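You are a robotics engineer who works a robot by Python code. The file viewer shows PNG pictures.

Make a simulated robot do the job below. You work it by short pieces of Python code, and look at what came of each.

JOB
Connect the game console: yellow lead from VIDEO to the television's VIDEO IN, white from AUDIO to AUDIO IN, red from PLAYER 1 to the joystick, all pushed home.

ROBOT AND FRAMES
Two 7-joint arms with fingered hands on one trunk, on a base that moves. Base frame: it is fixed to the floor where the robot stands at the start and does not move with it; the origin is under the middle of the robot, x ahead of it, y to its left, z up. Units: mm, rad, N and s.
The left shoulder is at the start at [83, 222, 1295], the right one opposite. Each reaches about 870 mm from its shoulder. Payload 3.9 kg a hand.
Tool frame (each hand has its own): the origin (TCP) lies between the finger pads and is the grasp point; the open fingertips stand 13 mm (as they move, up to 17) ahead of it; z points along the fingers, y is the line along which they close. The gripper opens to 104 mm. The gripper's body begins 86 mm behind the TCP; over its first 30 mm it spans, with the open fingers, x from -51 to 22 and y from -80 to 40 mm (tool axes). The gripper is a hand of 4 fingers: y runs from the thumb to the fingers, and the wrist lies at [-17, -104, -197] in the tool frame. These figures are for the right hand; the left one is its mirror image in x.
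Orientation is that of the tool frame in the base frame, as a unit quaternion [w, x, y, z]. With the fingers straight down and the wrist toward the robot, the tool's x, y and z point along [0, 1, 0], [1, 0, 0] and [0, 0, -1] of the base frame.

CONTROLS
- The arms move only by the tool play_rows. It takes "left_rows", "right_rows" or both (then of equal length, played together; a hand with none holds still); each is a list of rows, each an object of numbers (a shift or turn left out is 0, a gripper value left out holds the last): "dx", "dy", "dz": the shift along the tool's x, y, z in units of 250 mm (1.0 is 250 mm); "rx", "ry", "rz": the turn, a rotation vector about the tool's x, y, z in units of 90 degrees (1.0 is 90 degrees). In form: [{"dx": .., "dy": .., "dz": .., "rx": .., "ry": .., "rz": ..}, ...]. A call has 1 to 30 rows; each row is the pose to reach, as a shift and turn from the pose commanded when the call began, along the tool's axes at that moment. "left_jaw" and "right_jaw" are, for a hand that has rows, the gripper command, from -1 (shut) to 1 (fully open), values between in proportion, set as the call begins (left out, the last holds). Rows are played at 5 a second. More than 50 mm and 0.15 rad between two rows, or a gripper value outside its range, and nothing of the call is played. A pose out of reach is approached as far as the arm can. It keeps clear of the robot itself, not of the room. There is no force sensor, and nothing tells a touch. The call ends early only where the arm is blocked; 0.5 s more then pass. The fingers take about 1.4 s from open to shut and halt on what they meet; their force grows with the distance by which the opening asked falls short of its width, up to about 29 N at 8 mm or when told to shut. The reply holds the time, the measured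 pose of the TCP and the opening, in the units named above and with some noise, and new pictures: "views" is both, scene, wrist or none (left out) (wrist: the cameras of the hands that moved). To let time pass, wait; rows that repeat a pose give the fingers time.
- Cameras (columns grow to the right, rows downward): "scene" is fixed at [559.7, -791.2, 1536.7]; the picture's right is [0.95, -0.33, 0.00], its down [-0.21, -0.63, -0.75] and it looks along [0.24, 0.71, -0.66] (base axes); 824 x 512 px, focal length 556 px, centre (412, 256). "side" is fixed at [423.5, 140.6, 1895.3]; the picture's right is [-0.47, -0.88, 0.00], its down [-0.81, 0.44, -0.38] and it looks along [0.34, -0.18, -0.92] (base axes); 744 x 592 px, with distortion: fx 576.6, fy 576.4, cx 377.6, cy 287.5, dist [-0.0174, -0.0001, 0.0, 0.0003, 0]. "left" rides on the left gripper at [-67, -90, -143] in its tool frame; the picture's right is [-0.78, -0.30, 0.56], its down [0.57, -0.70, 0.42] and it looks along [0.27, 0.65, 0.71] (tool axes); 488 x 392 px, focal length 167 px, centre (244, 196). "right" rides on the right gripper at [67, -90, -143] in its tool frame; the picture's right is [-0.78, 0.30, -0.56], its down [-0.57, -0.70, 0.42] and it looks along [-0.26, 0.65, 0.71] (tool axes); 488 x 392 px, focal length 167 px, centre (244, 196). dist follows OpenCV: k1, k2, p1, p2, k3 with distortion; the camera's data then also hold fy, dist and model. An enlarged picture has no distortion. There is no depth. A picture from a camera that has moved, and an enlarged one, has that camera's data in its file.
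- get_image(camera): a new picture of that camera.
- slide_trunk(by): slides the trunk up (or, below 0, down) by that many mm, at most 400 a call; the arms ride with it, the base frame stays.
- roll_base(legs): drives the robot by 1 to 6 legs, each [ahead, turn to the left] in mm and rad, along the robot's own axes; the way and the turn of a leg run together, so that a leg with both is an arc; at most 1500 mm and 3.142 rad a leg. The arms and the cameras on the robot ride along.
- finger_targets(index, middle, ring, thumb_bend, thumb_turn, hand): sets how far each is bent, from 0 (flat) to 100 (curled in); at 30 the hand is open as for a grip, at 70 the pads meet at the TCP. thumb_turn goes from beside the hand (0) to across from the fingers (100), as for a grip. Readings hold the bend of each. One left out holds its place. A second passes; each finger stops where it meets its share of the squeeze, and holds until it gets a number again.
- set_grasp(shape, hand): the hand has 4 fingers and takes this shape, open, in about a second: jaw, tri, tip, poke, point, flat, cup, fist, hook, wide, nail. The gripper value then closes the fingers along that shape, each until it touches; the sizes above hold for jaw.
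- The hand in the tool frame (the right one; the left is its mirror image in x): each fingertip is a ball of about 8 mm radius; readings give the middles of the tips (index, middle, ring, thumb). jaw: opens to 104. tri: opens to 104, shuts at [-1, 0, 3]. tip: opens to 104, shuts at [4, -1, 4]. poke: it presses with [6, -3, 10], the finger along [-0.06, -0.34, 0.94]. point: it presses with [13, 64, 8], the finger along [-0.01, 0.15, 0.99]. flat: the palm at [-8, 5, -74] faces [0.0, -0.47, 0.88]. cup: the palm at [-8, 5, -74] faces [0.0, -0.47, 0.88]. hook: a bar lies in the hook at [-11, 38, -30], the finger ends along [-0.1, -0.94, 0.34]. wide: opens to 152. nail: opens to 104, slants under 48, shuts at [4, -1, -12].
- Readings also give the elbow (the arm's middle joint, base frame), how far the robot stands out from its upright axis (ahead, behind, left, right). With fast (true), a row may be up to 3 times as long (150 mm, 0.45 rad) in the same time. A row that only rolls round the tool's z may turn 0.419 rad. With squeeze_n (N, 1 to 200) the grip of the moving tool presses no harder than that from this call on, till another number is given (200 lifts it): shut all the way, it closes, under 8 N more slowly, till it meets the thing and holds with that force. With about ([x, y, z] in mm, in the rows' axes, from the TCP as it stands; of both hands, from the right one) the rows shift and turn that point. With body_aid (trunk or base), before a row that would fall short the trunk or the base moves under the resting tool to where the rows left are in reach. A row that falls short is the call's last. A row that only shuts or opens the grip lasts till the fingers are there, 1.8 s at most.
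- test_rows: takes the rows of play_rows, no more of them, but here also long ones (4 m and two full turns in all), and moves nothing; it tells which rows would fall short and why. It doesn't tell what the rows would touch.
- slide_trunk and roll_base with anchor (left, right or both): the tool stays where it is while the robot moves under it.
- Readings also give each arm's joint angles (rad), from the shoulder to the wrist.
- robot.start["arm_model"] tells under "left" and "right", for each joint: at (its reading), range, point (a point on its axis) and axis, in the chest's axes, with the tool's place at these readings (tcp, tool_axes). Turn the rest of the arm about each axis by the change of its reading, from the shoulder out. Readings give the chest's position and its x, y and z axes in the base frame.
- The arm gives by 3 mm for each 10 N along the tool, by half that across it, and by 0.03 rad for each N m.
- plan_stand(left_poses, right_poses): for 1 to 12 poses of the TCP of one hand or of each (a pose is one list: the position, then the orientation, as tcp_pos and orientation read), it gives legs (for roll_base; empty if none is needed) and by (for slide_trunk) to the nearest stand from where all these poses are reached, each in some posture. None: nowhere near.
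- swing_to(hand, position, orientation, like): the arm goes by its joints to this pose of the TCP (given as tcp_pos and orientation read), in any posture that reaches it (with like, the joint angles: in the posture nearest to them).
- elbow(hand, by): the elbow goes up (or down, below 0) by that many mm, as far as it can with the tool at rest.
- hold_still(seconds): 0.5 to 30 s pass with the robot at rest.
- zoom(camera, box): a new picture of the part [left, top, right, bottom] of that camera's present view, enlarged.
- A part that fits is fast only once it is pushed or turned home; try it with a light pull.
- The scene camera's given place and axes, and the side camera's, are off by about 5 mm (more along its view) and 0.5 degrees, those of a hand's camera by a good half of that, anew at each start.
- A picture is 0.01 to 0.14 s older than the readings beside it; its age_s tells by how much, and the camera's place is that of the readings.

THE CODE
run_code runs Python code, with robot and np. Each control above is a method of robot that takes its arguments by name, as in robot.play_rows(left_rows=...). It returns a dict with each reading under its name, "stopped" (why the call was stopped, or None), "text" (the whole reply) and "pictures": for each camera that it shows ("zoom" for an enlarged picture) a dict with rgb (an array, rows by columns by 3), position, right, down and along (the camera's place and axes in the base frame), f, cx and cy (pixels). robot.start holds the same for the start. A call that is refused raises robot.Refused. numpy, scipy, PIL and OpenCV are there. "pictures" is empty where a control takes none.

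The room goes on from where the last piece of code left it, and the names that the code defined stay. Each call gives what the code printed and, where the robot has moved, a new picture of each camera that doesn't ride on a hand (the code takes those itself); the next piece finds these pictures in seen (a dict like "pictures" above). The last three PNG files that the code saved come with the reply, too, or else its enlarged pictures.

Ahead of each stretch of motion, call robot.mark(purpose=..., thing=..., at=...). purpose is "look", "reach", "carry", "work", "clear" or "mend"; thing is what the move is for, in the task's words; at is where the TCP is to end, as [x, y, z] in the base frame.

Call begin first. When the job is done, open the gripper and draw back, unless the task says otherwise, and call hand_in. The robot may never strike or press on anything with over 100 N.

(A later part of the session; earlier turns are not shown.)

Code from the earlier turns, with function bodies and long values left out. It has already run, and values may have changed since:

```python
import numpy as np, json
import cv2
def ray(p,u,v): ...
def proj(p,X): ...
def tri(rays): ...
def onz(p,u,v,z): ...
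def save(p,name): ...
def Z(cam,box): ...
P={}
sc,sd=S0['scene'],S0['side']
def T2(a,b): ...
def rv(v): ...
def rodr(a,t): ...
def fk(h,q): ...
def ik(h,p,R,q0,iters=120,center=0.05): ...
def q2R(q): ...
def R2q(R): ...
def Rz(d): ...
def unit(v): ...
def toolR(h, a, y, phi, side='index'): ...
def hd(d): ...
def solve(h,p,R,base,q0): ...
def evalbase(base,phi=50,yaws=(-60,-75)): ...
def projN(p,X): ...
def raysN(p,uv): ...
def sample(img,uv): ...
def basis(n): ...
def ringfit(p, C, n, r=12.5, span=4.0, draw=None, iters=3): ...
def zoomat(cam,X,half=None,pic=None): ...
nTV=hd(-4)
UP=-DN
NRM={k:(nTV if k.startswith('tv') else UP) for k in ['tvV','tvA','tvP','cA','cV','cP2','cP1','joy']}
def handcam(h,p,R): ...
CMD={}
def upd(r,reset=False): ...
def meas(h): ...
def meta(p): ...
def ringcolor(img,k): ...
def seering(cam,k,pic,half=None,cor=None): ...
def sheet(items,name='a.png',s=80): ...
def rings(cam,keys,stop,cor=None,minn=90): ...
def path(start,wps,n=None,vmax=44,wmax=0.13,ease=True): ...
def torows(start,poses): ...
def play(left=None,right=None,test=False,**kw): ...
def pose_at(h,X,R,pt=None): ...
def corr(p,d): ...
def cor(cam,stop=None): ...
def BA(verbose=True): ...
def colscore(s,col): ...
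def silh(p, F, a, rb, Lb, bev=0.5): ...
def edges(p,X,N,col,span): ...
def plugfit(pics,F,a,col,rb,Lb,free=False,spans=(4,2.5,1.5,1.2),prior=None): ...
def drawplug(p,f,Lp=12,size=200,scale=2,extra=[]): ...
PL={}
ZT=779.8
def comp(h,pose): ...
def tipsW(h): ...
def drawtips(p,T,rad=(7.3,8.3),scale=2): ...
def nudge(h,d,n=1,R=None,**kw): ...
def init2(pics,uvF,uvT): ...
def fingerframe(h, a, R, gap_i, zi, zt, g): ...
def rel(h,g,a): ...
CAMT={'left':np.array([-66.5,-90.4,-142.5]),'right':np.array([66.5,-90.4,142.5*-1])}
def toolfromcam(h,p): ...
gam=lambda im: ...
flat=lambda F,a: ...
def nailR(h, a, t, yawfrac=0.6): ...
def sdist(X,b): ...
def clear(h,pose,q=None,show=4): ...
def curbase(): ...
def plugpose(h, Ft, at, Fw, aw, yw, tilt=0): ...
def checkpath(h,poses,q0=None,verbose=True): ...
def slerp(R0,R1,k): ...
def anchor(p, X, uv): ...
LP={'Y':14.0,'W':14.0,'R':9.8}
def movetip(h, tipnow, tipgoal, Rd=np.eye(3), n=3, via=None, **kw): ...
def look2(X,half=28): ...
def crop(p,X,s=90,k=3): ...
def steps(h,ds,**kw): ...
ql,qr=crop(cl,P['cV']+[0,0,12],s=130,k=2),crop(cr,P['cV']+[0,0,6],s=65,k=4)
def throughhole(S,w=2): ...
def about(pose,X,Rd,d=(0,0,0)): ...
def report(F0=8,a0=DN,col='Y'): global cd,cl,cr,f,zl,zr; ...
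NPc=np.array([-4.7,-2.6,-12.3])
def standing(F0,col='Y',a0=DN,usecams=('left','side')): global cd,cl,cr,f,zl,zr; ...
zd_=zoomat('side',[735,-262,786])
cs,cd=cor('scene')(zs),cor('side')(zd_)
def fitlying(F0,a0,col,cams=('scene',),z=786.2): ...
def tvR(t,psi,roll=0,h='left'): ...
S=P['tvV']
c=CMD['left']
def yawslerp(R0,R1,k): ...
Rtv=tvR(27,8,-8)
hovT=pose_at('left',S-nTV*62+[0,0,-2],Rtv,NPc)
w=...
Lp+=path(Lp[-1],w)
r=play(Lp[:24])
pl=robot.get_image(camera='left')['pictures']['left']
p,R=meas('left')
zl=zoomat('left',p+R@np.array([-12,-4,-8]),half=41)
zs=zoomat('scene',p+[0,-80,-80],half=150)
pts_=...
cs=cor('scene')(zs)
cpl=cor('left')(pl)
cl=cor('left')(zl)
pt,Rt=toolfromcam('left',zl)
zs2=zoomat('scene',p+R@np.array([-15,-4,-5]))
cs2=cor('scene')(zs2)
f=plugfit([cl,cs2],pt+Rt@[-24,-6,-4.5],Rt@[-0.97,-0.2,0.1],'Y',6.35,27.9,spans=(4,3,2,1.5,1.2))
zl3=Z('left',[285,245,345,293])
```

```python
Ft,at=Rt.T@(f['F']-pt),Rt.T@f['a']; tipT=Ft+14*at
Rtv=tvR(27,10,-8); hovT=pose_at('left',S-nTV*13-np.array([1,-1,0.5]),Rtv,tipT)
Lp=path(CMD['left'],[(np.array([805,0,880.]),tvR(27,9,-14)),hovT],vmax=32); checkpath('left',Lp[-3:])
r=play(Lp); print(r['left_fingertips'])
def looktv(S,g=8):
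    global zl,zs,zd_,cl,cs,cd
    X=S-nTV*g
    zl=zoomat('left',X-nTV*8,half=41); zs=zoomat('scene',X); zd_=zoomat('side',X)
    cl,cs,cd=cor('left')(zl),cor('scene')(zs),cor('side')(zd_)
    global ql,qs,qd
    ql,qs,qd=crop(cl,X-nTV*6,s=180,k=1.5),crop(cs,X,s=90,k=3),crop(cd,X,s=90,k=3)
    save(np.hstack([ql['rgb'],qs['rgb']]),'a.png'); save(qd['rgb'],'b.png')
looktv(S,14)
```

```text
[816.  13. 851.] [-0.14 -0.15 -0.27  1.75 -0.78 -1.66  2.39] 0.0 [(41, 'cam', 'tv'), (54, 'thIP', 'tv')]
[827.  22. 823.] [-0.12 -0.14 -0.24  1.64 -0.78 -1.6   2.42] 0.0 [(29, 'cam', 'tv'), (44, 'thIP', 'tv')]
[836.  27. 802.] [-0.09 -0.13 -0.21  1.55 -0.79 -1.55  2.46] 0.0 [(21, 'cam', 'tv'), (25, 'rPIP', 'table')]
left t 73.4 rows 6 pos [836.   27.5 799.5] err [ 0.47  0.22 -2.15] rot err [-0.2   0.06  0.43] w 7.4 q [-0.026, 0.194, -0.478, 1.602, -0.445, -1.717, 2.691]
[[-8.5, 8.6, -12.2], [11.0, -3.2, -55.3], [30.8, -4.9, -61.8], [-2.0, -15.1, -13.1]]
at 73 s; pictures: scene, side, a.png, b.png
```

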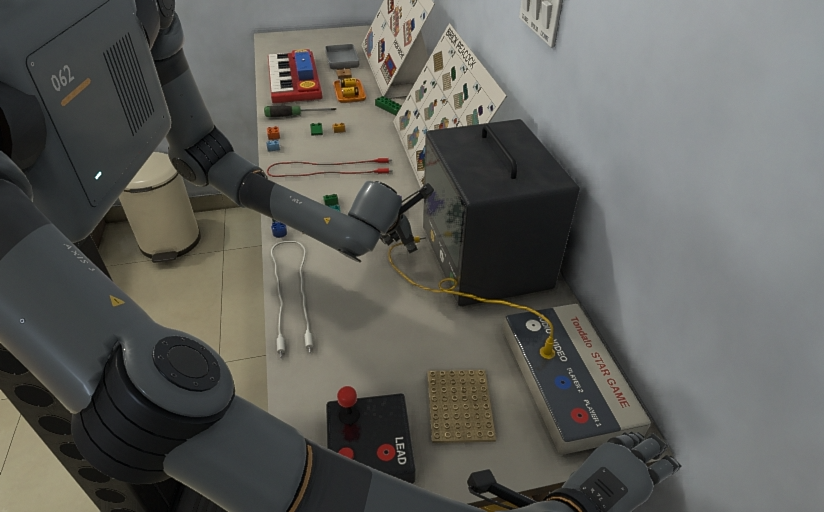

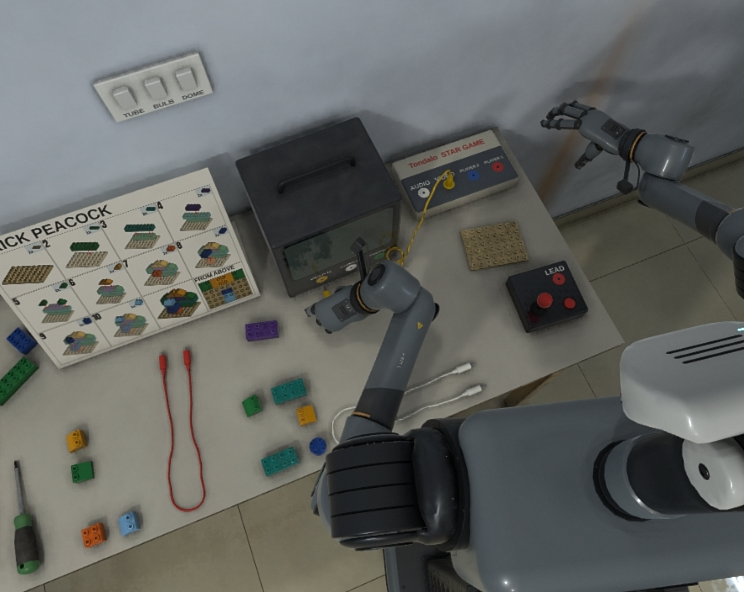

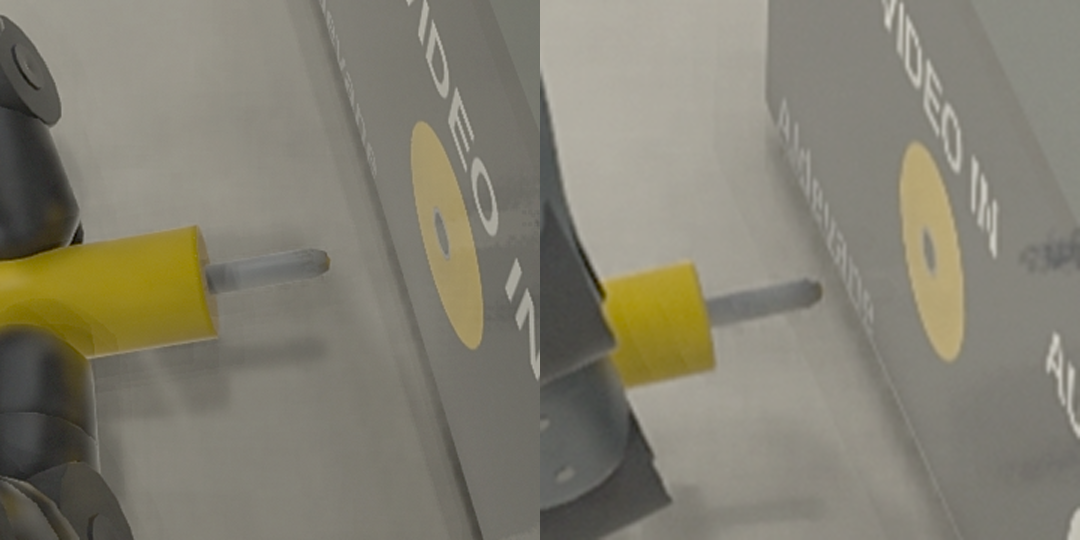

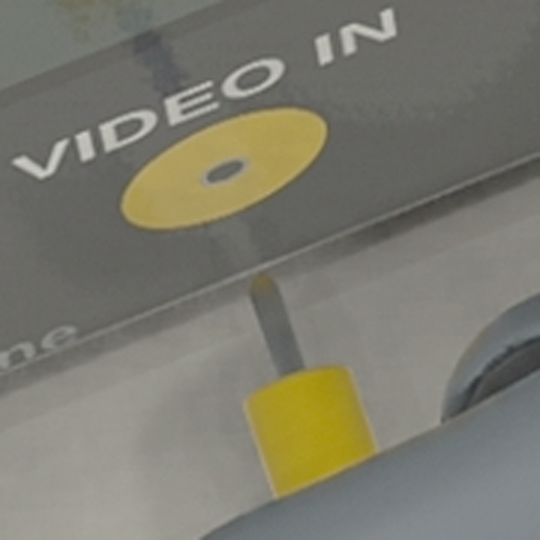

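```python
sTV=np.cross(UP,nTV); BT=np.c_[nTV,sTV,UP]
def measure3(S,views,F_guess=None,a_guess=None,col='Y',B=BT):
    # views: (full pic, crop pic, hole uv or None, tip uv)
    rays=[];pics=[]
    for p,q,hole,tp in views:
        q2=anchor(q,S,hole) if hole is not None else q; p2=dict(p); p2['position']=q2['position']; pics.append(p2)
        if tp is not None: rays.append(ray(q2,*tp))
    tip,e=tri(rays); print('tip-S',B.T@(tip-S),e)
    a0=a_guess if a_guess is not None else meas('left')[1]@at
    f=plugfit(pics,tip-a0*LP[col],a0,col,6.35,27.9,spans=(3,2,1.5,1.2),prior=lambda F,a:(F+a*LP[col]-tip)*1.5)
    print('fit tip-S',B.T@(f['F']+f['a']*LP[col]-S),'axis',B.T@f['a'],f['inl'],f['n'],'in tool',meas('left')[1].T@f['a'])
    return tip,f,pics
tip,f,pics=measure3(S,[(cl,ql,(441.5,231),(328,262)),(cs,qs,(930-540,250),(821-540,291)),(cd,qd,(225,171),(260,276))])
save(np.hstack([drawplug(p,f,14,size=170,scale=2 if i<2 else 3) for i,p in enumerate(pics)]),'a.png')
p,R=meas('left'); print('cam to face',(S-(p+R@CAMT['left']))@nTV,(S-cl['position'])@nTV)
```

```text
tip-S [-12.23   0.75  -4.13] [0.23, 0.27, 0.28]
fit tip-S [-12.38   0.92  -4.16] axis [ 0.99 -0.05  0.1 ] 68 [39, 24, 24] in tool [-0.9  -0.24  0.35]
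cam to face 37.09944206681403 35.64317796753499
at 73 s; pictures: a.png
```

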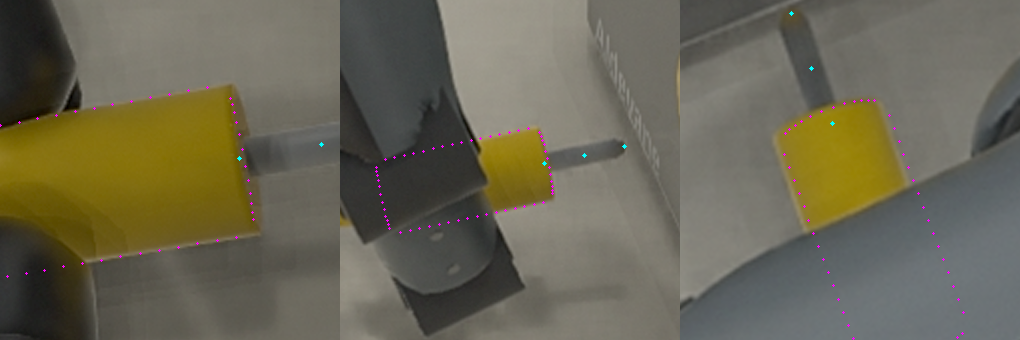

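```python
robot.mark(purpose='work',thing='yellow plug into VIDEO IN',at=[860,25,806])
r=movetip('left',tip,S-nTV*2.0+[0,0,0.2],n=3,via=S-nTV*6+[0,0,0.2])
looktv(S,8)
```

```text
left t 74.5 rows 3 pos [846.   25.6 804.4] err [ 0.32 -0.22 -1.58] rot err [-0.19  0.28  0.3 ] w 6.3 q [0.002, 0.192, -0.466, 1.59, -0.436, -1.724, 2.677]
at 74 s; pictures: scene, side, a.png, b.png
```

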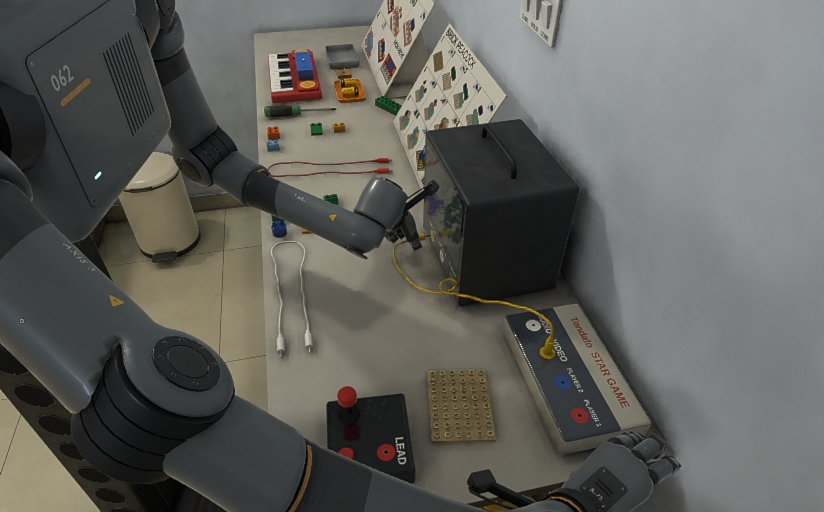

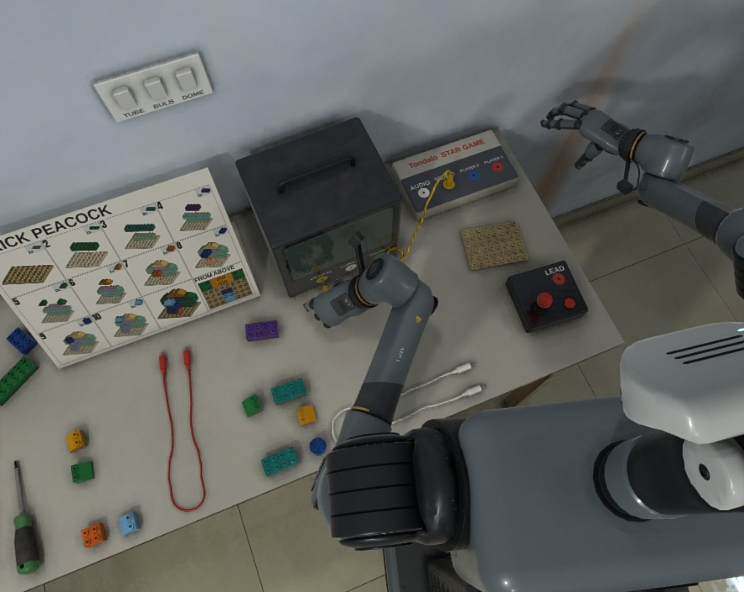

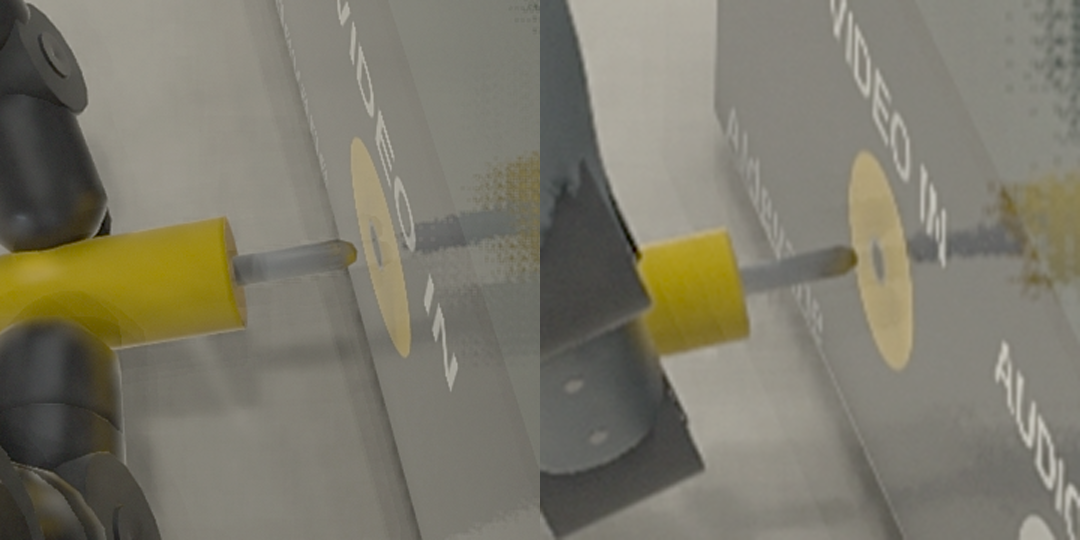

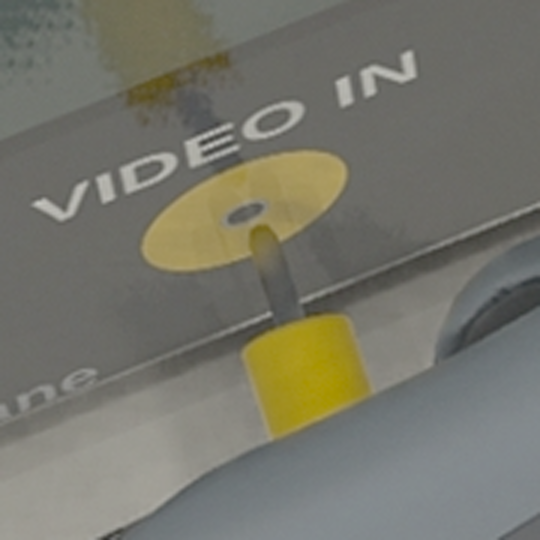

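```python
at=meas('left')[1].T@f['a']
tip,f,pics=measure3(S,[(cl,ql,(376,245),(355,253)),(cs,qs,(878.5-540,260),(855-540,259)),(cd,qd,(245,213),(260,227))])
pm,Rm=meas('left'); print('pinch-S',BT.T@(pm+Rm@NPc-S))
```

```text
tip-S [-2.88 -0.86  1.35] [0.22, 0.18, 0.06]
fit tip-S [-2.96 -0.71  1.33] axis [ 0.99 -0.05  0.1 ] 66 [39, 24, 23] in tool [-0.9  -0.24  0.35]
pinch-S [-38.82   2.76   0.62]
at 74 s; pictures: none, as the robot has not moved
```

```python
def stepsB(h,ds,B=BT,**kw): return steps(h,[B@np.array(d,float) for d in ds],**kw)
r=stepsB('left',[(1.0,0.8,-1.3),(3.0,0.8,-1.3),(5.6,0.6,-0.9)])
looktv(S,8)
```

```text
left t 75.4 rows 3 pos [852.4  24.4 804.7] err [ 1.09 -1.62 -0.38] rot err [ 0.08 -0.05  0.26] w 6.2 q [0.021, 0.19, -0.461, 1.567, -0.436, -1.723, 2.676]
at 75 s; pictures: scene, side, a.png, b.png
```

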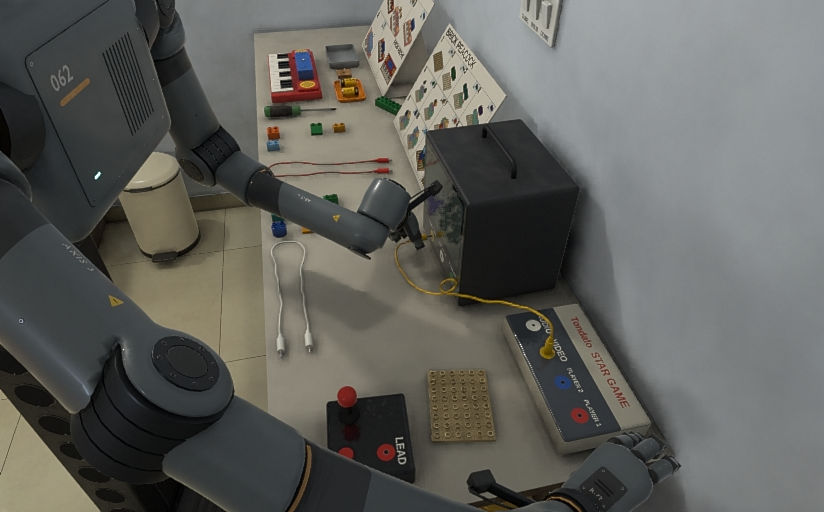

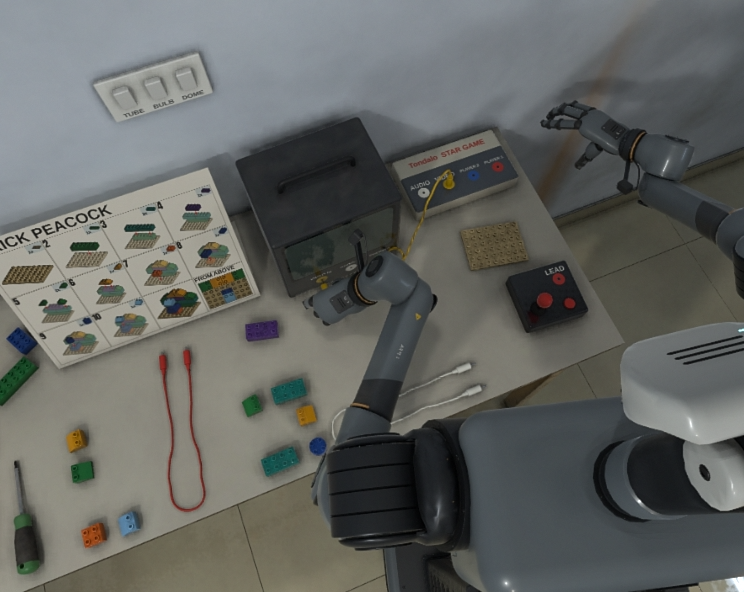

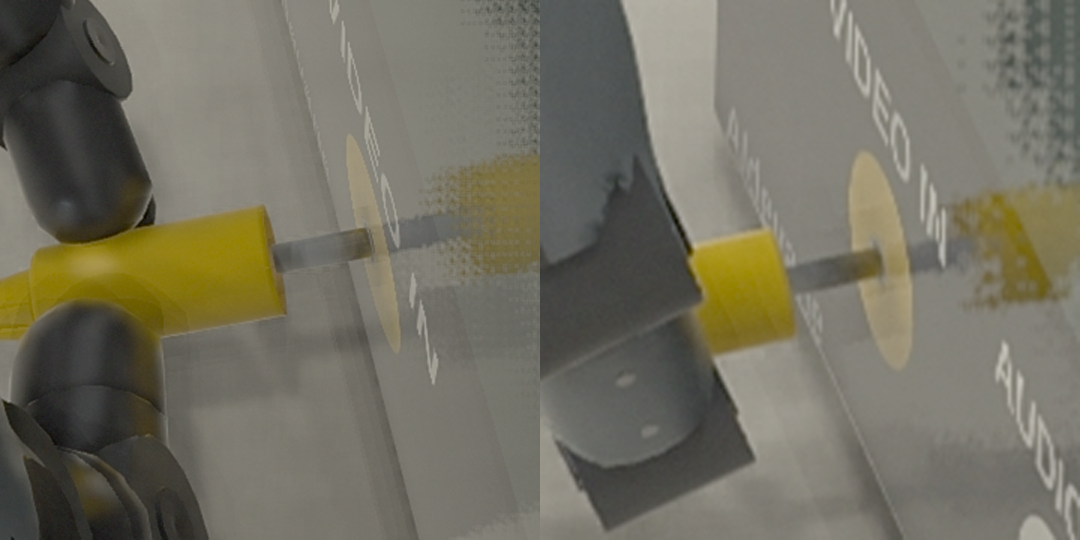

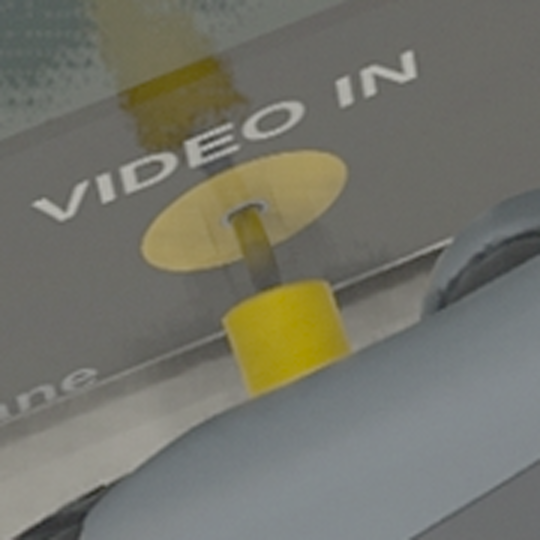

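```python
def intv(g0,col='Y'):
    looktv(S,g0+3)
    best=None
    for gg in(g0-4,g0,g0+4):
        try: f=plugfit([cl,cs,cd],S-nTV*gg,nTV,col,6.35,27.9,spans=(3,2,1.5,1.2),prior=throughhole(S,0.5))
        except Exception: continue
        if best is None or f['inl']>best['inl']: best=f
    f=best; pm,Rm=meas('left'); pt,Rt=toolfromcam('left',zl)
    print('F-S',BT.T@(f['F']-S),'axis',BT.T@f['a'],f['inl'],f['n'],'| tool',Rt.T@(f['F']-pt),Rt.T@f['a'],'| pinch',BT.T@(pm+Rm@NPc-S),BT.T@(pt+Rt@NPc-S),'cam gap',(S-cl['position'])@nTV)
    return f
f=intv(11)
c=CMD['left']; Xc=c[0]+c[1]@np.array([-2,-2.6,-7.]); axT=sTV*-1
print((rv(axT*0.1)@UP)@nTV)
dz=(BT.T@f['a'])[2]*31; dy=(BT.T@f['a'])[1]*31; print(dy,dz)
poses=[about(c,Xc,rv(axT*np.radians(an)),BT@np.array(d)) for an,d in[(0,(0.5,dy*0.5,dz*0.5)),(0.4,(1.2,dy,dz)),(1.3,(3.5,dy,dz)),(2.5,(6.5,dy,dz)),(3.6,(9.5,dy,dz))]]
r=play(poses,left_jaw=-1,squeeze_n=22)
f=intv(6)
```

```text
F-S [-12.57   1.33   0.23] axis [ 1.   -0.    0.06] 55 [40, 11, 22] | tool [-22.98  -8.19  -1.15] [-0.9  -0.19  0.4 ] | pinch [-32.42   1.94   0.91] [-34.58   3.21   1.56] cam gap 22.206749219541933
-0.09983341664682817
-0.1297617081451565 1.8132278815771579
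left t 76.6 rows 5 pos [858.1  25.1 806. ] err [-3.14 -0.1  -0.97] rot err [0.16 0.09 0.43] w 5.4 q [0.014, 0.197, -0.471, 1.555, -0.469, -1.677, 2.721]
F-S [-9.36  1.38 -1.34] axis [ 0.99 -0.13  0.04] 54 [24, 23, 23] | tool [-17.36  -8.2   -0.98] [-0.83 -0.31  0.47] | pinch [-27.59   3.01   2.13] [-26.75   4.46   1.52] cam gap 23.715769961981714
at 77 s; pictures: scene, side, a.png, b.png
```

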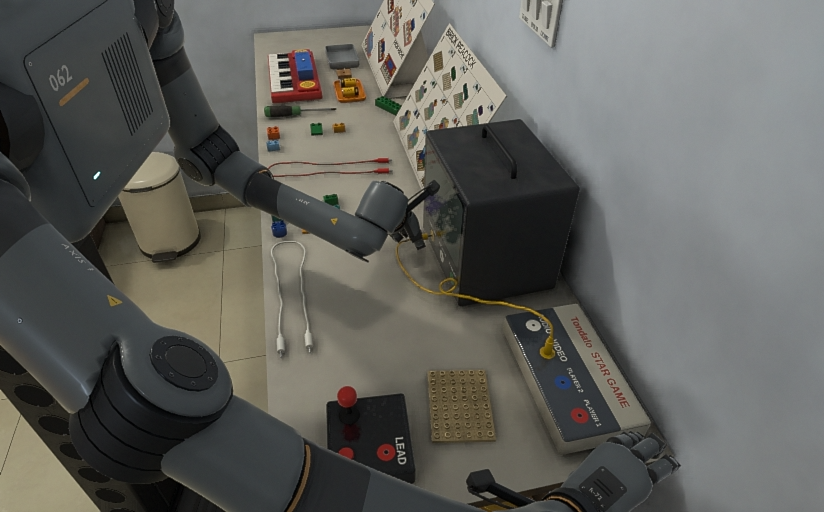

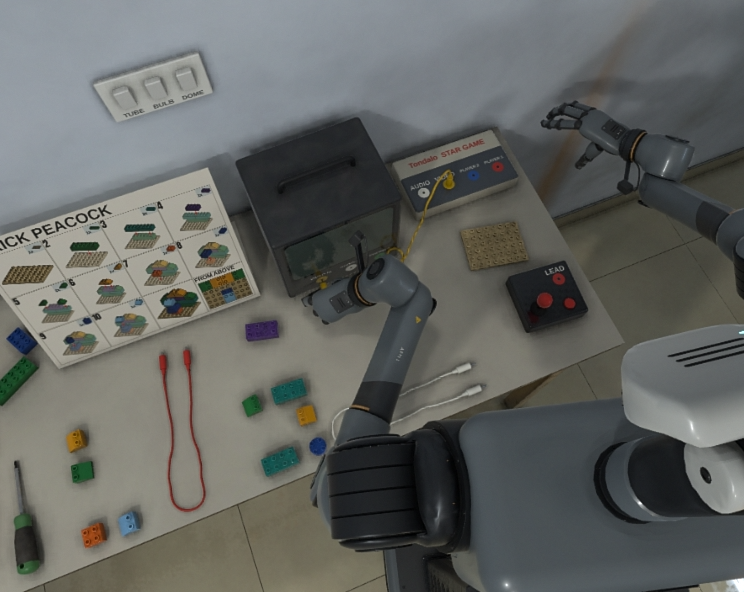

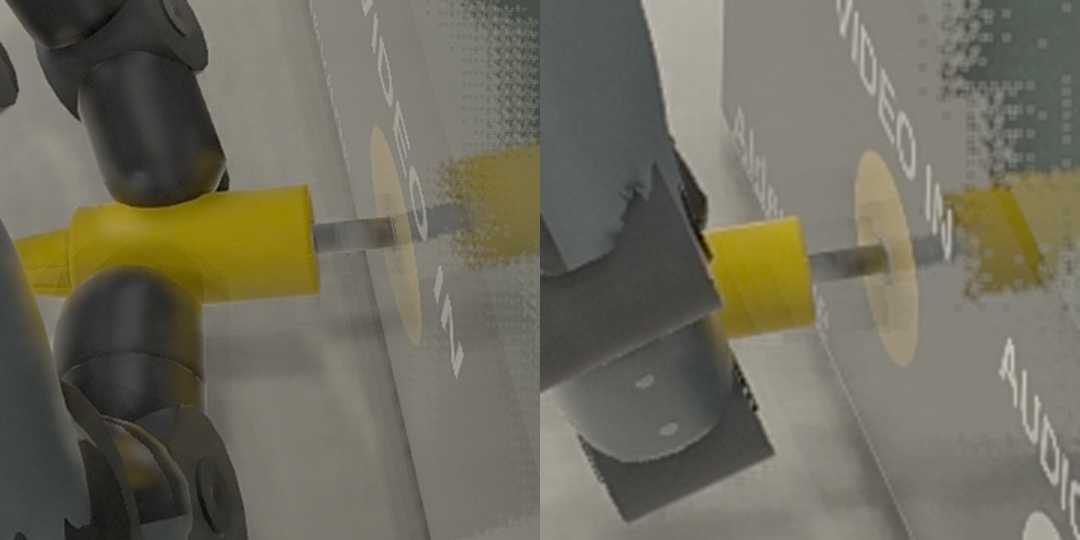

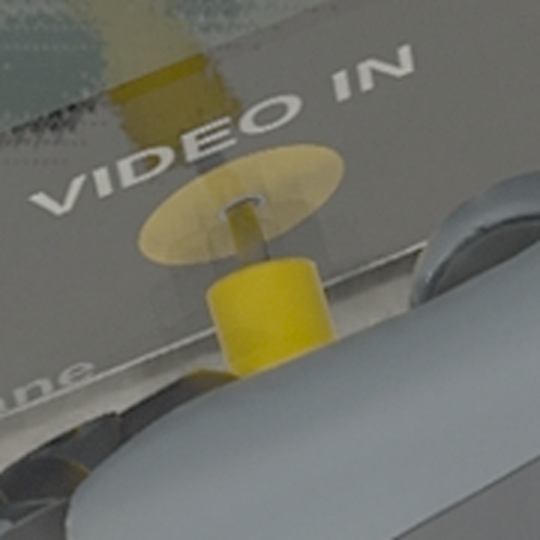

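```python
def refit(k,cams=('scene','side')):
    rays=[]
    for cam in cams:
        z=cor(cam)(zoomat(cam,P[k])); 
        try: f=ringfit(z,P[k],NRM[k],span=4); rays.append(ray(z,*f['uv']))
        except Exception as e: print(cam,'fail')
    X,e=tri(rays); print(k,'moved',X-P[k],e); return X
xa=refit('tvA'); xp_=refit('tvP') 
c=CMD['left']; Xs=c[0]+c[1]@np.array([-2,-2.6,-7.])
poses=[]
for k in(0.35,0.7,1.0):
    ps=about(c,Xs,rv(UP*np.radians(4.5*k))@rv(axT*np.radians(2.2*k)),BT@np.array([0.5*k,-3.6*k,0.6*k])); poses.append(ps)
print([(S-(p_+R_@CAMT['left']))@nTV for p_,R_ in [c]+poses])
r=play(poses)
f=intv(6)
```

```text
tvA moved [-0.   -0.02  0.09] [0.04, 0.04]
tvP moved [ 0.07 -0.04  0.01] [0.08, 0.08]
[np.float64(22.97010811199124), np.float64(23.160745075557337), np.float64(23.348521228029153), np.float64(23.50421509251815)]
left t 78.2 rows 3 pos [860.7  21.  805.7] err [-0.94 -0.69 -1.93] rot err [-0.09  0.11 -0.08] w 4.9 q [0.031, 0.166, -0.464, 1.522, -0.501, -1.691, 2.798]
F-S [-6.74 -0.13 -0.66] axis [1.   0.01 0.08] 64 [24, 22, 26] | tool [-19.18  -5.49   1.47] [-0.85 -0.24  0.47] | pinch [-25.14  -1.     1.76] [-26.55  -1.38   3.09] cam gap 24.90737478973966
at 78 s; pictures: scene, side, a.png, b.png
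```

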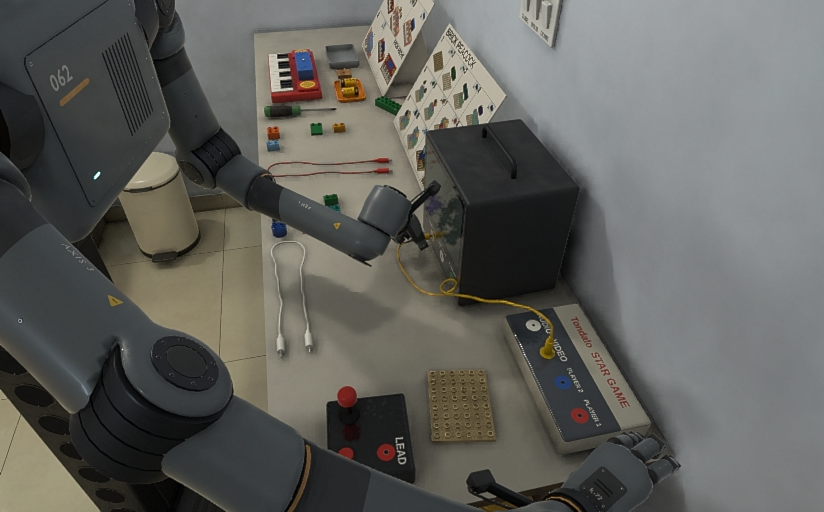

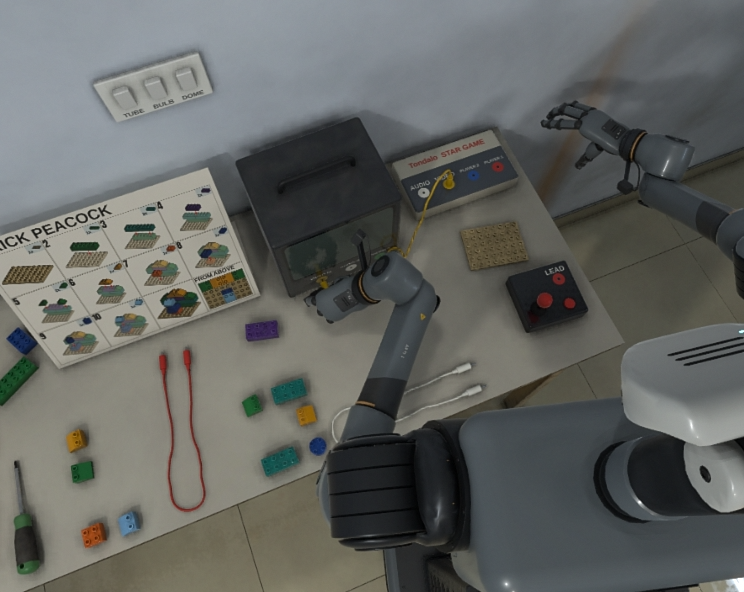

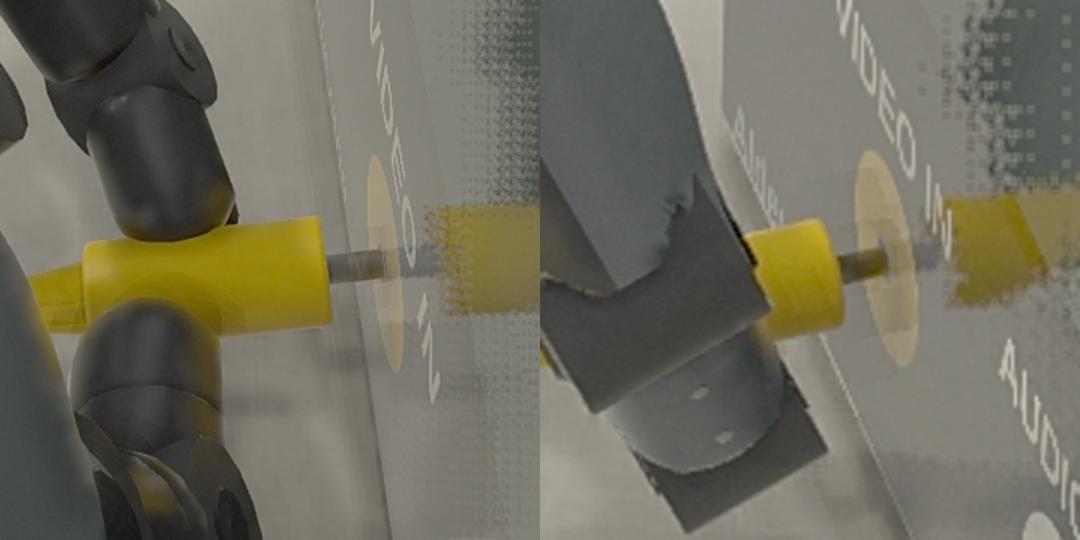

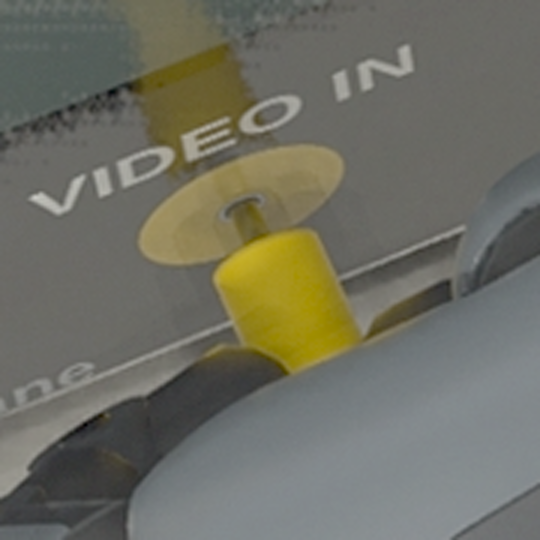

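```python
c=CMD['left']; Xc=c[0]+c[1]@np.array([-2,-2.6,-7.])
poses=[about(c,Xc,rv(axT*np.radians(an)),BT@np.array(d)) for an,d in[(0.3,(1.5,-0.3,1.5)),(1.0,(4.5,-0.7,2.2)),(1.8,(7.5,-0.9,2.3)),(2.6,(10.5,-1.0,2.3))]]
r=play(poses)
f=intv(3)
```

```text
left t 79.4 rows 4 pos [868.4  20.9 808.9] err [-3.97  0.96 -1.11] rot err [0.21 0.44 0.32] w 4.4 q [0.047, 0.183, -0.48, 1.504, -0.503, -1.677, 2.841]
F-S [-0.03 -0.28  0.16] axis [ 1.   -0.06  0.03] 45 [27, 11, 23] | tool [-14.56  -6.23   1.81] [-0.79 -0.3   0.54] | pinch [-17.96  -0.64   4.86] [-16.7    0.37   5.76] cam gap 21.14558330912673
at 79 s; pictures: scene, side, a.png, b.png
```

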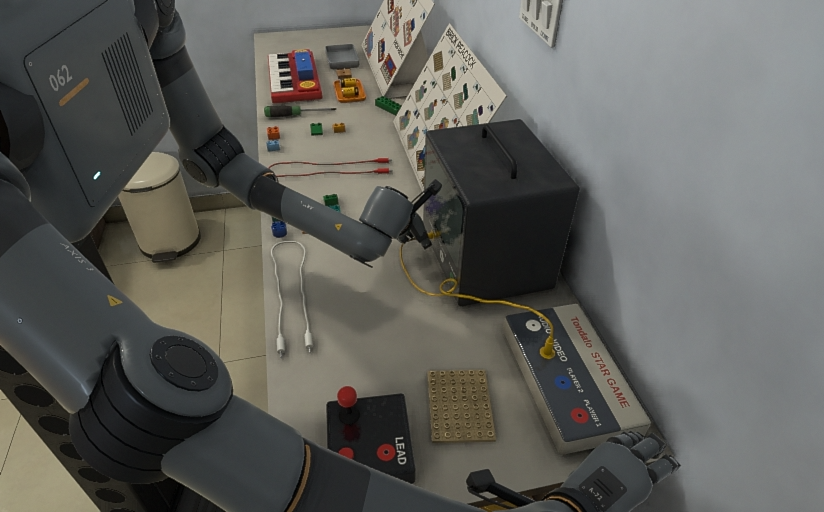

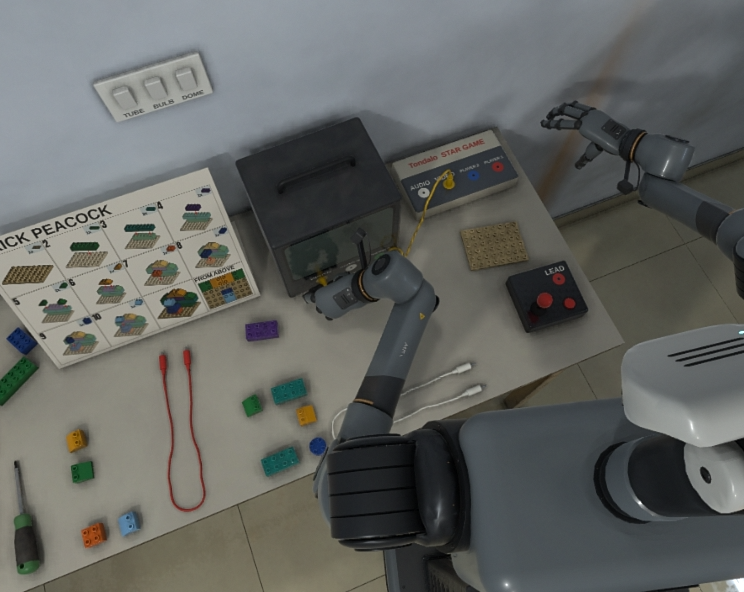

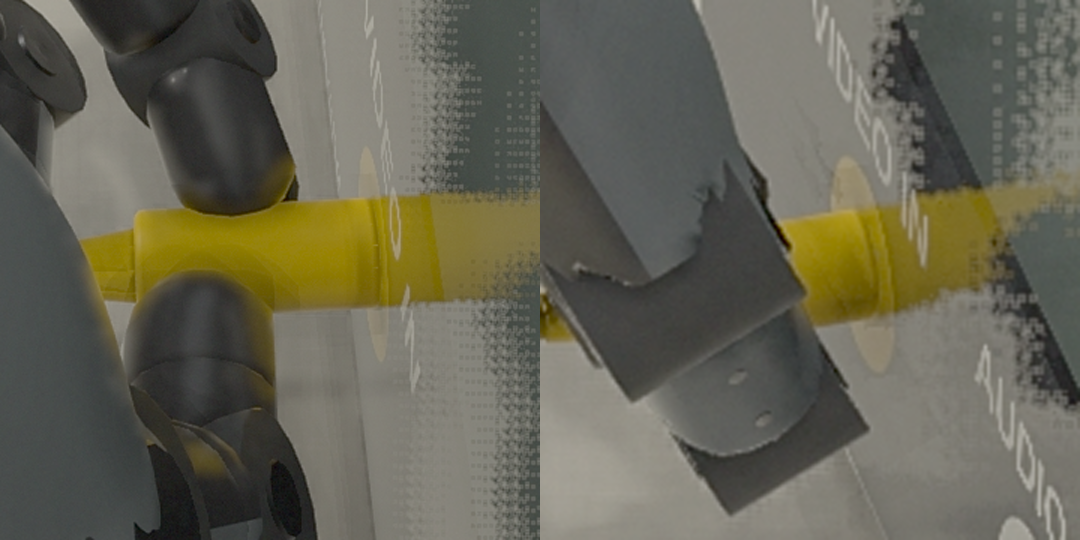

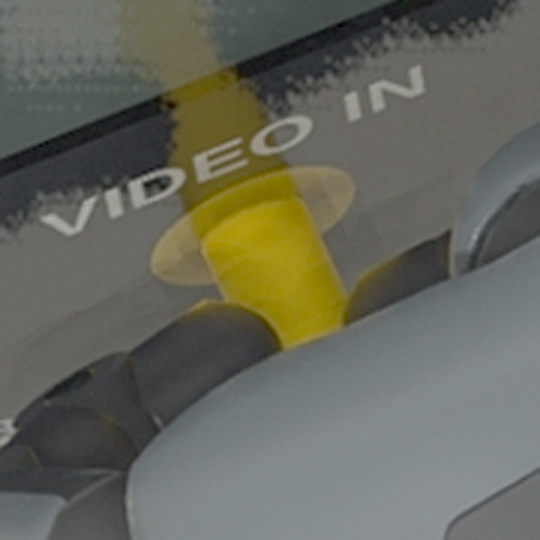

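```python
def seam(S,a0,cams=('left','scene','side'),name='a.png'):
    ims=[]
    for cam in cams:
        z=cor(cam)(zoomat(cam,S,half=41 if cam in('left','right') else None)); k=6 if cam in('left','right') else 9
        q=crop(z,S,s=int(270/k*1.0) if cam not in('left','right') else 67,k=k if cam not in('left','right') else 4)
        im=cv2.resize(q['rgb'],(500,500)); sc_=500/q['rgb'].shape[0]
        if cam not in('left','right'):
            u,v=basis(a0)
            for th in np.linspace(0,2*np.pi,24,endpoint=False):
                e=projN(q,S+6.35*(u*np.cos(th)+v*np.sin(th)))[0]*sc_; cv2.circle(im,(int(e[0]),int(e[1])),1,(0,0,255),-1)
        ims.append(im)
    save(np.hstack(ims),name)
seam(S,nTV)
```

```text
at 79 s; pictures: a.png
```

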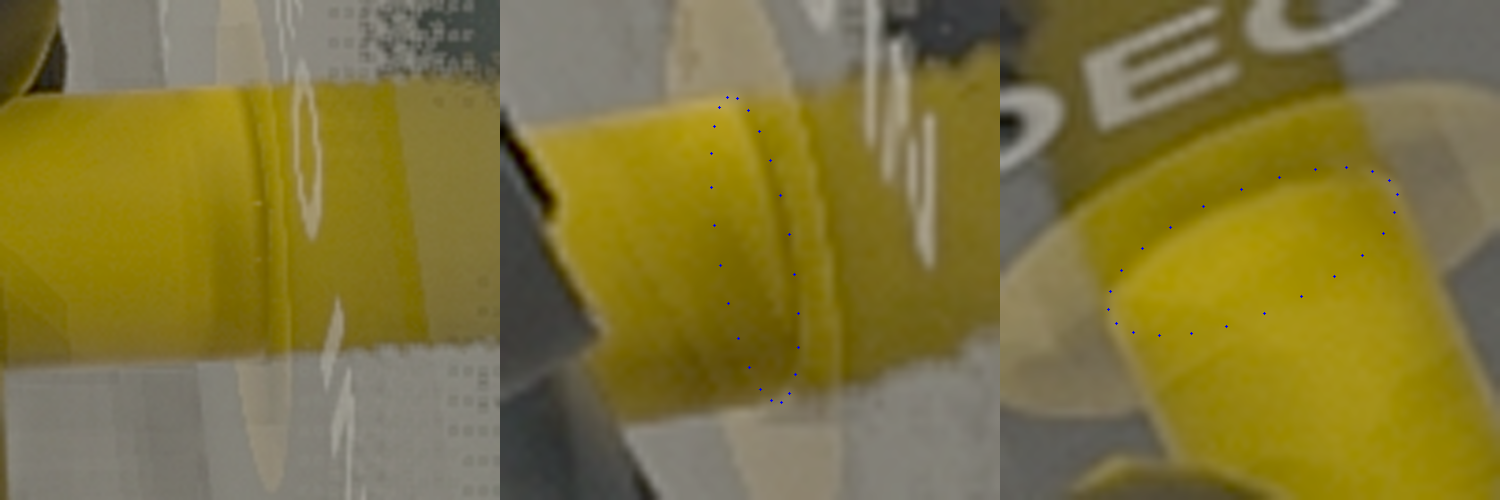

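```python
r=stepsB('left',[(-2.5,0.5,0),(-4.5,1.0,0),(-7,1.2,0),(-9.5,1.2,0)],left_jaw=-1,squeeze_n=3)
f=intv(1); seam(S,nTV,name='c.png')
```

```text
left t 80.6 rows 4 pos [865.3  20.9 811.2] err [ 2.32 -0.9   1.19] rot err [0.02 0.06 0.28] w 3.1 q [0.031, 0.183, -0.483, 1.525, -0.513, -1.677, 2.841]
F-S [3.17 0.   0.14] axis [1.   0.01 0.03] 60 [31, 14, 31] | tool [-19.78  -5.88   6.27] [-0.81 -0.23  0.55] | pinch [-21.15  -0.82   7.15] [-20.1   -1.11   6.48] cam gap 25.68043734798077
at 81 s; pictures: scene, side, a.png, b.png, c.png
```

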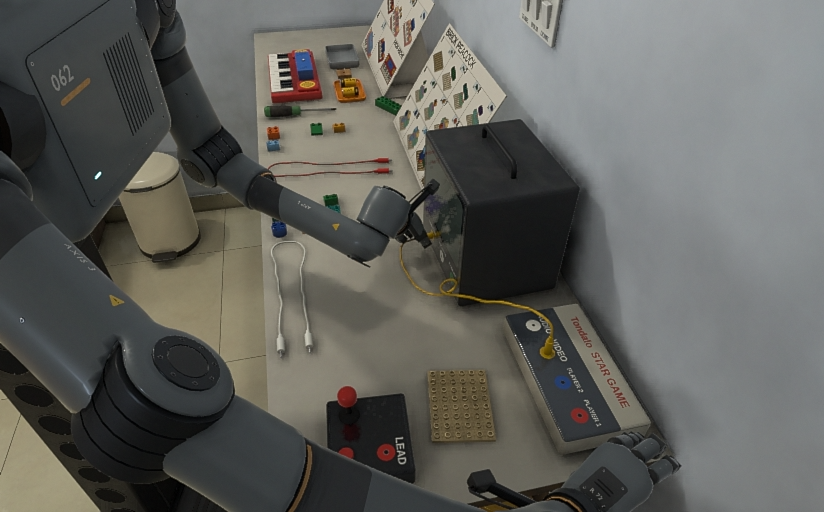

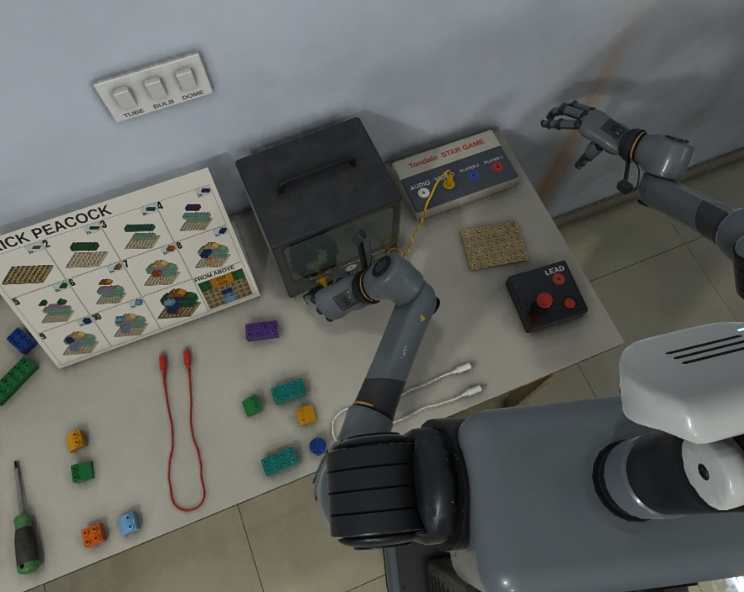

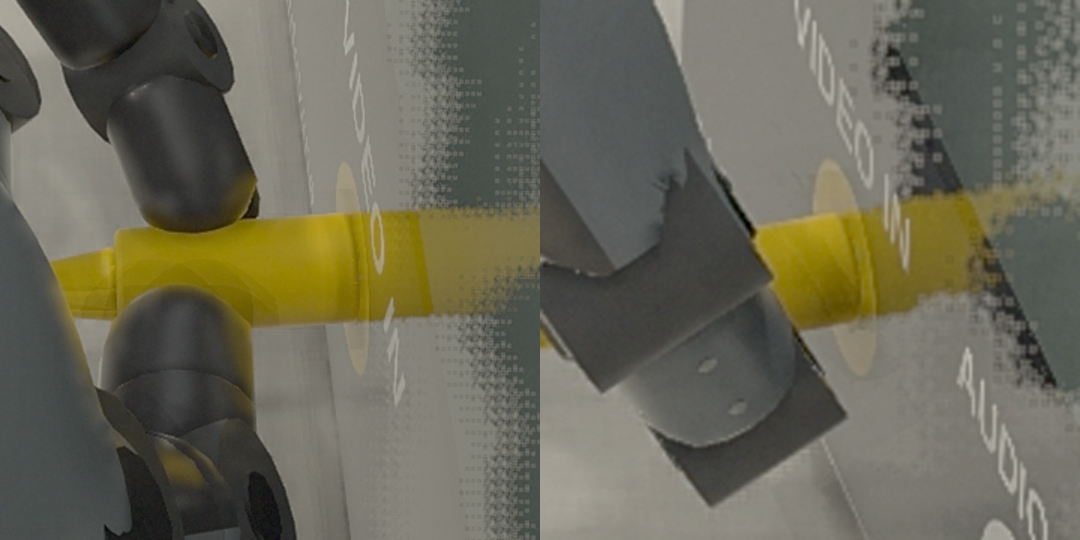

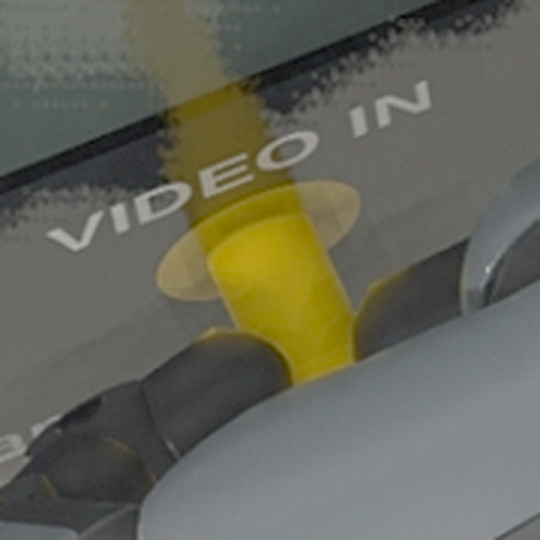

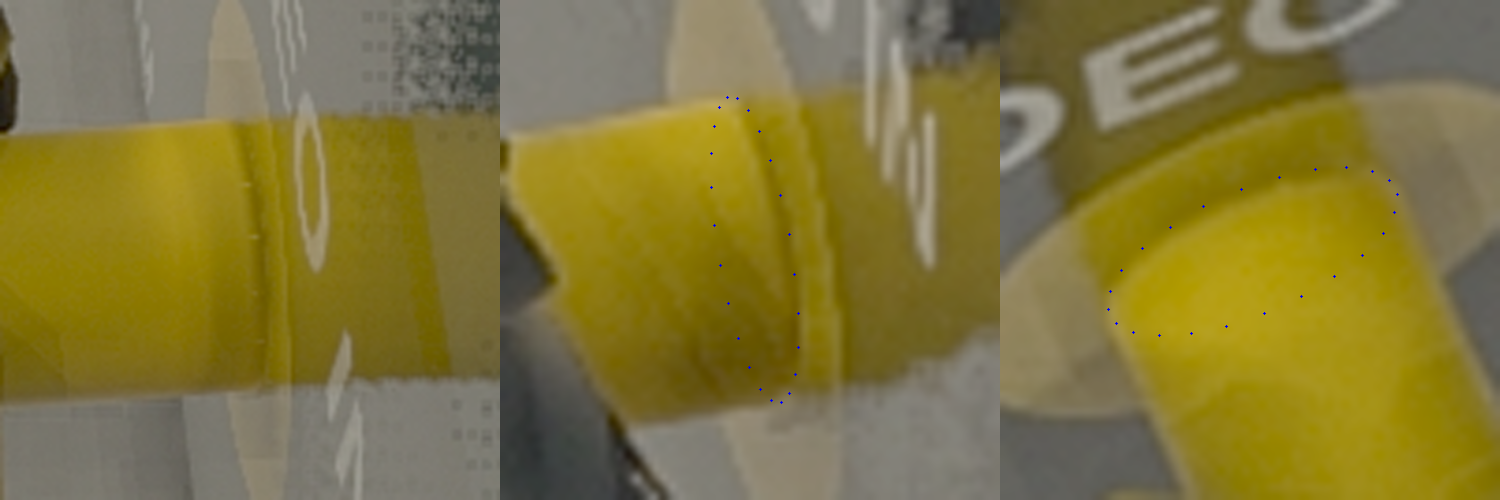

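```python
robot.mark(purpose='clear',thing='yellow plug in VIDEO IN',at=[838,18,850])
r=stepsB('left',[(0,0,0),(-4,0,6),(-14,-2,22),(-28,-6,42)],left_jaw=-0.55,squeeze_n=5)
fW,pics=fitlying(PL['Wfar']['F'],unit(PL['Wfar']['a']*[1,1,0]),'W'); fW2,_=fitlying(PL['Wnear']['F'],unit(PL['Wnear']['a']*[1,1,0]),'W')
a=unit(fW['a']*[1,1,0]); s=np.cross(UP,a)
Rsw=rv(a*np.radians(7)*np.sign(np.cross(a,s)[2]))@nailR('left',a,22)
ti,tt=np.array([-10.8,49.4,4.9]),np.array([0,-50.8,3.5]); print('index above thumb',(Rsw@(ti-tt))[2])
T0=fW['F']-a*17-s*22; T0[2]=ZT+11
hov=(T0+[0,0,10]-Rsw@tt-np.array([1.5,-1.3,0]),Rsw); c=CMD['left']
Lp=path(c,[(np.array([740,-50,885.]),slerp(c[1],Rsw,0.45)),(hov[0]+[12,8,30],slerp(c[1],Rsw,0.93)),hov]); checkpath('left',Lp[::3]); print(len(Lp),play(Lp,test=True))
```

```text
left t 82.7 rows 4 pos [837.9  15.1 849.5] err [ 3.27 -2.66 -2.51] rot err [0.26 0.19 0.24] w 23.8 q [-0.035, 0.166, -0.504, 1.702, -0.567, -1.794, 2.782]
plug [ 592.34 -161.99  786.2 ] -96.5 [50] 48
plug [ 544.47 -156.35  786.2 ] -96.6 [50] 46
index above thumb 4.93909198647857
[826.  12. 858.] [-0.18 -0.14 -0.31  1.72 -0.91 -1.57  2.51] 0.0 [(47, 'thIP', 'tv'), (52, 'iDIP', 'tv')]
[788. -15. 877.] [-0.34 -0.06 -0.49  1.9  -0.94 -1.48  2.31] 0.0 [(78, 'iDIP', 'tv'), (86, 'iPIP', 'tv')]
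[738. -51. 885.] [-0.48  0.1  -0.66  2.05 -0.93 -1.34  2.11] 0.0 [(107, 'rPIP', 'table'), (110, 'thIP', 'table')]
[683. -93. 871.] [-0.53  0.29 -0.81  2.1  -0.89 -1.19  1.96] 0.0 [(95, 'thIP', 'table'), (97, 'rPIP', 'table')]
[ 638. -126.  840.] [-0.47  0.44 -0.93  2.07 -0.82 -1.06  1.85] 0.0 [(63, 'thIP', 'table'), (69, 'iDIP', 'table')]
15 every row is in reach
left fingertips at the last pose, as now bent (base frame): [[642.0, -142.0, 819.0], [617.0, -111.0, 843.0], [613.0, -91.0, 843.0], [602.0, -135.0, 816.0]]
at 83 s; pictures: scene, side, 432_zoom.png, 434_zoom.png
```

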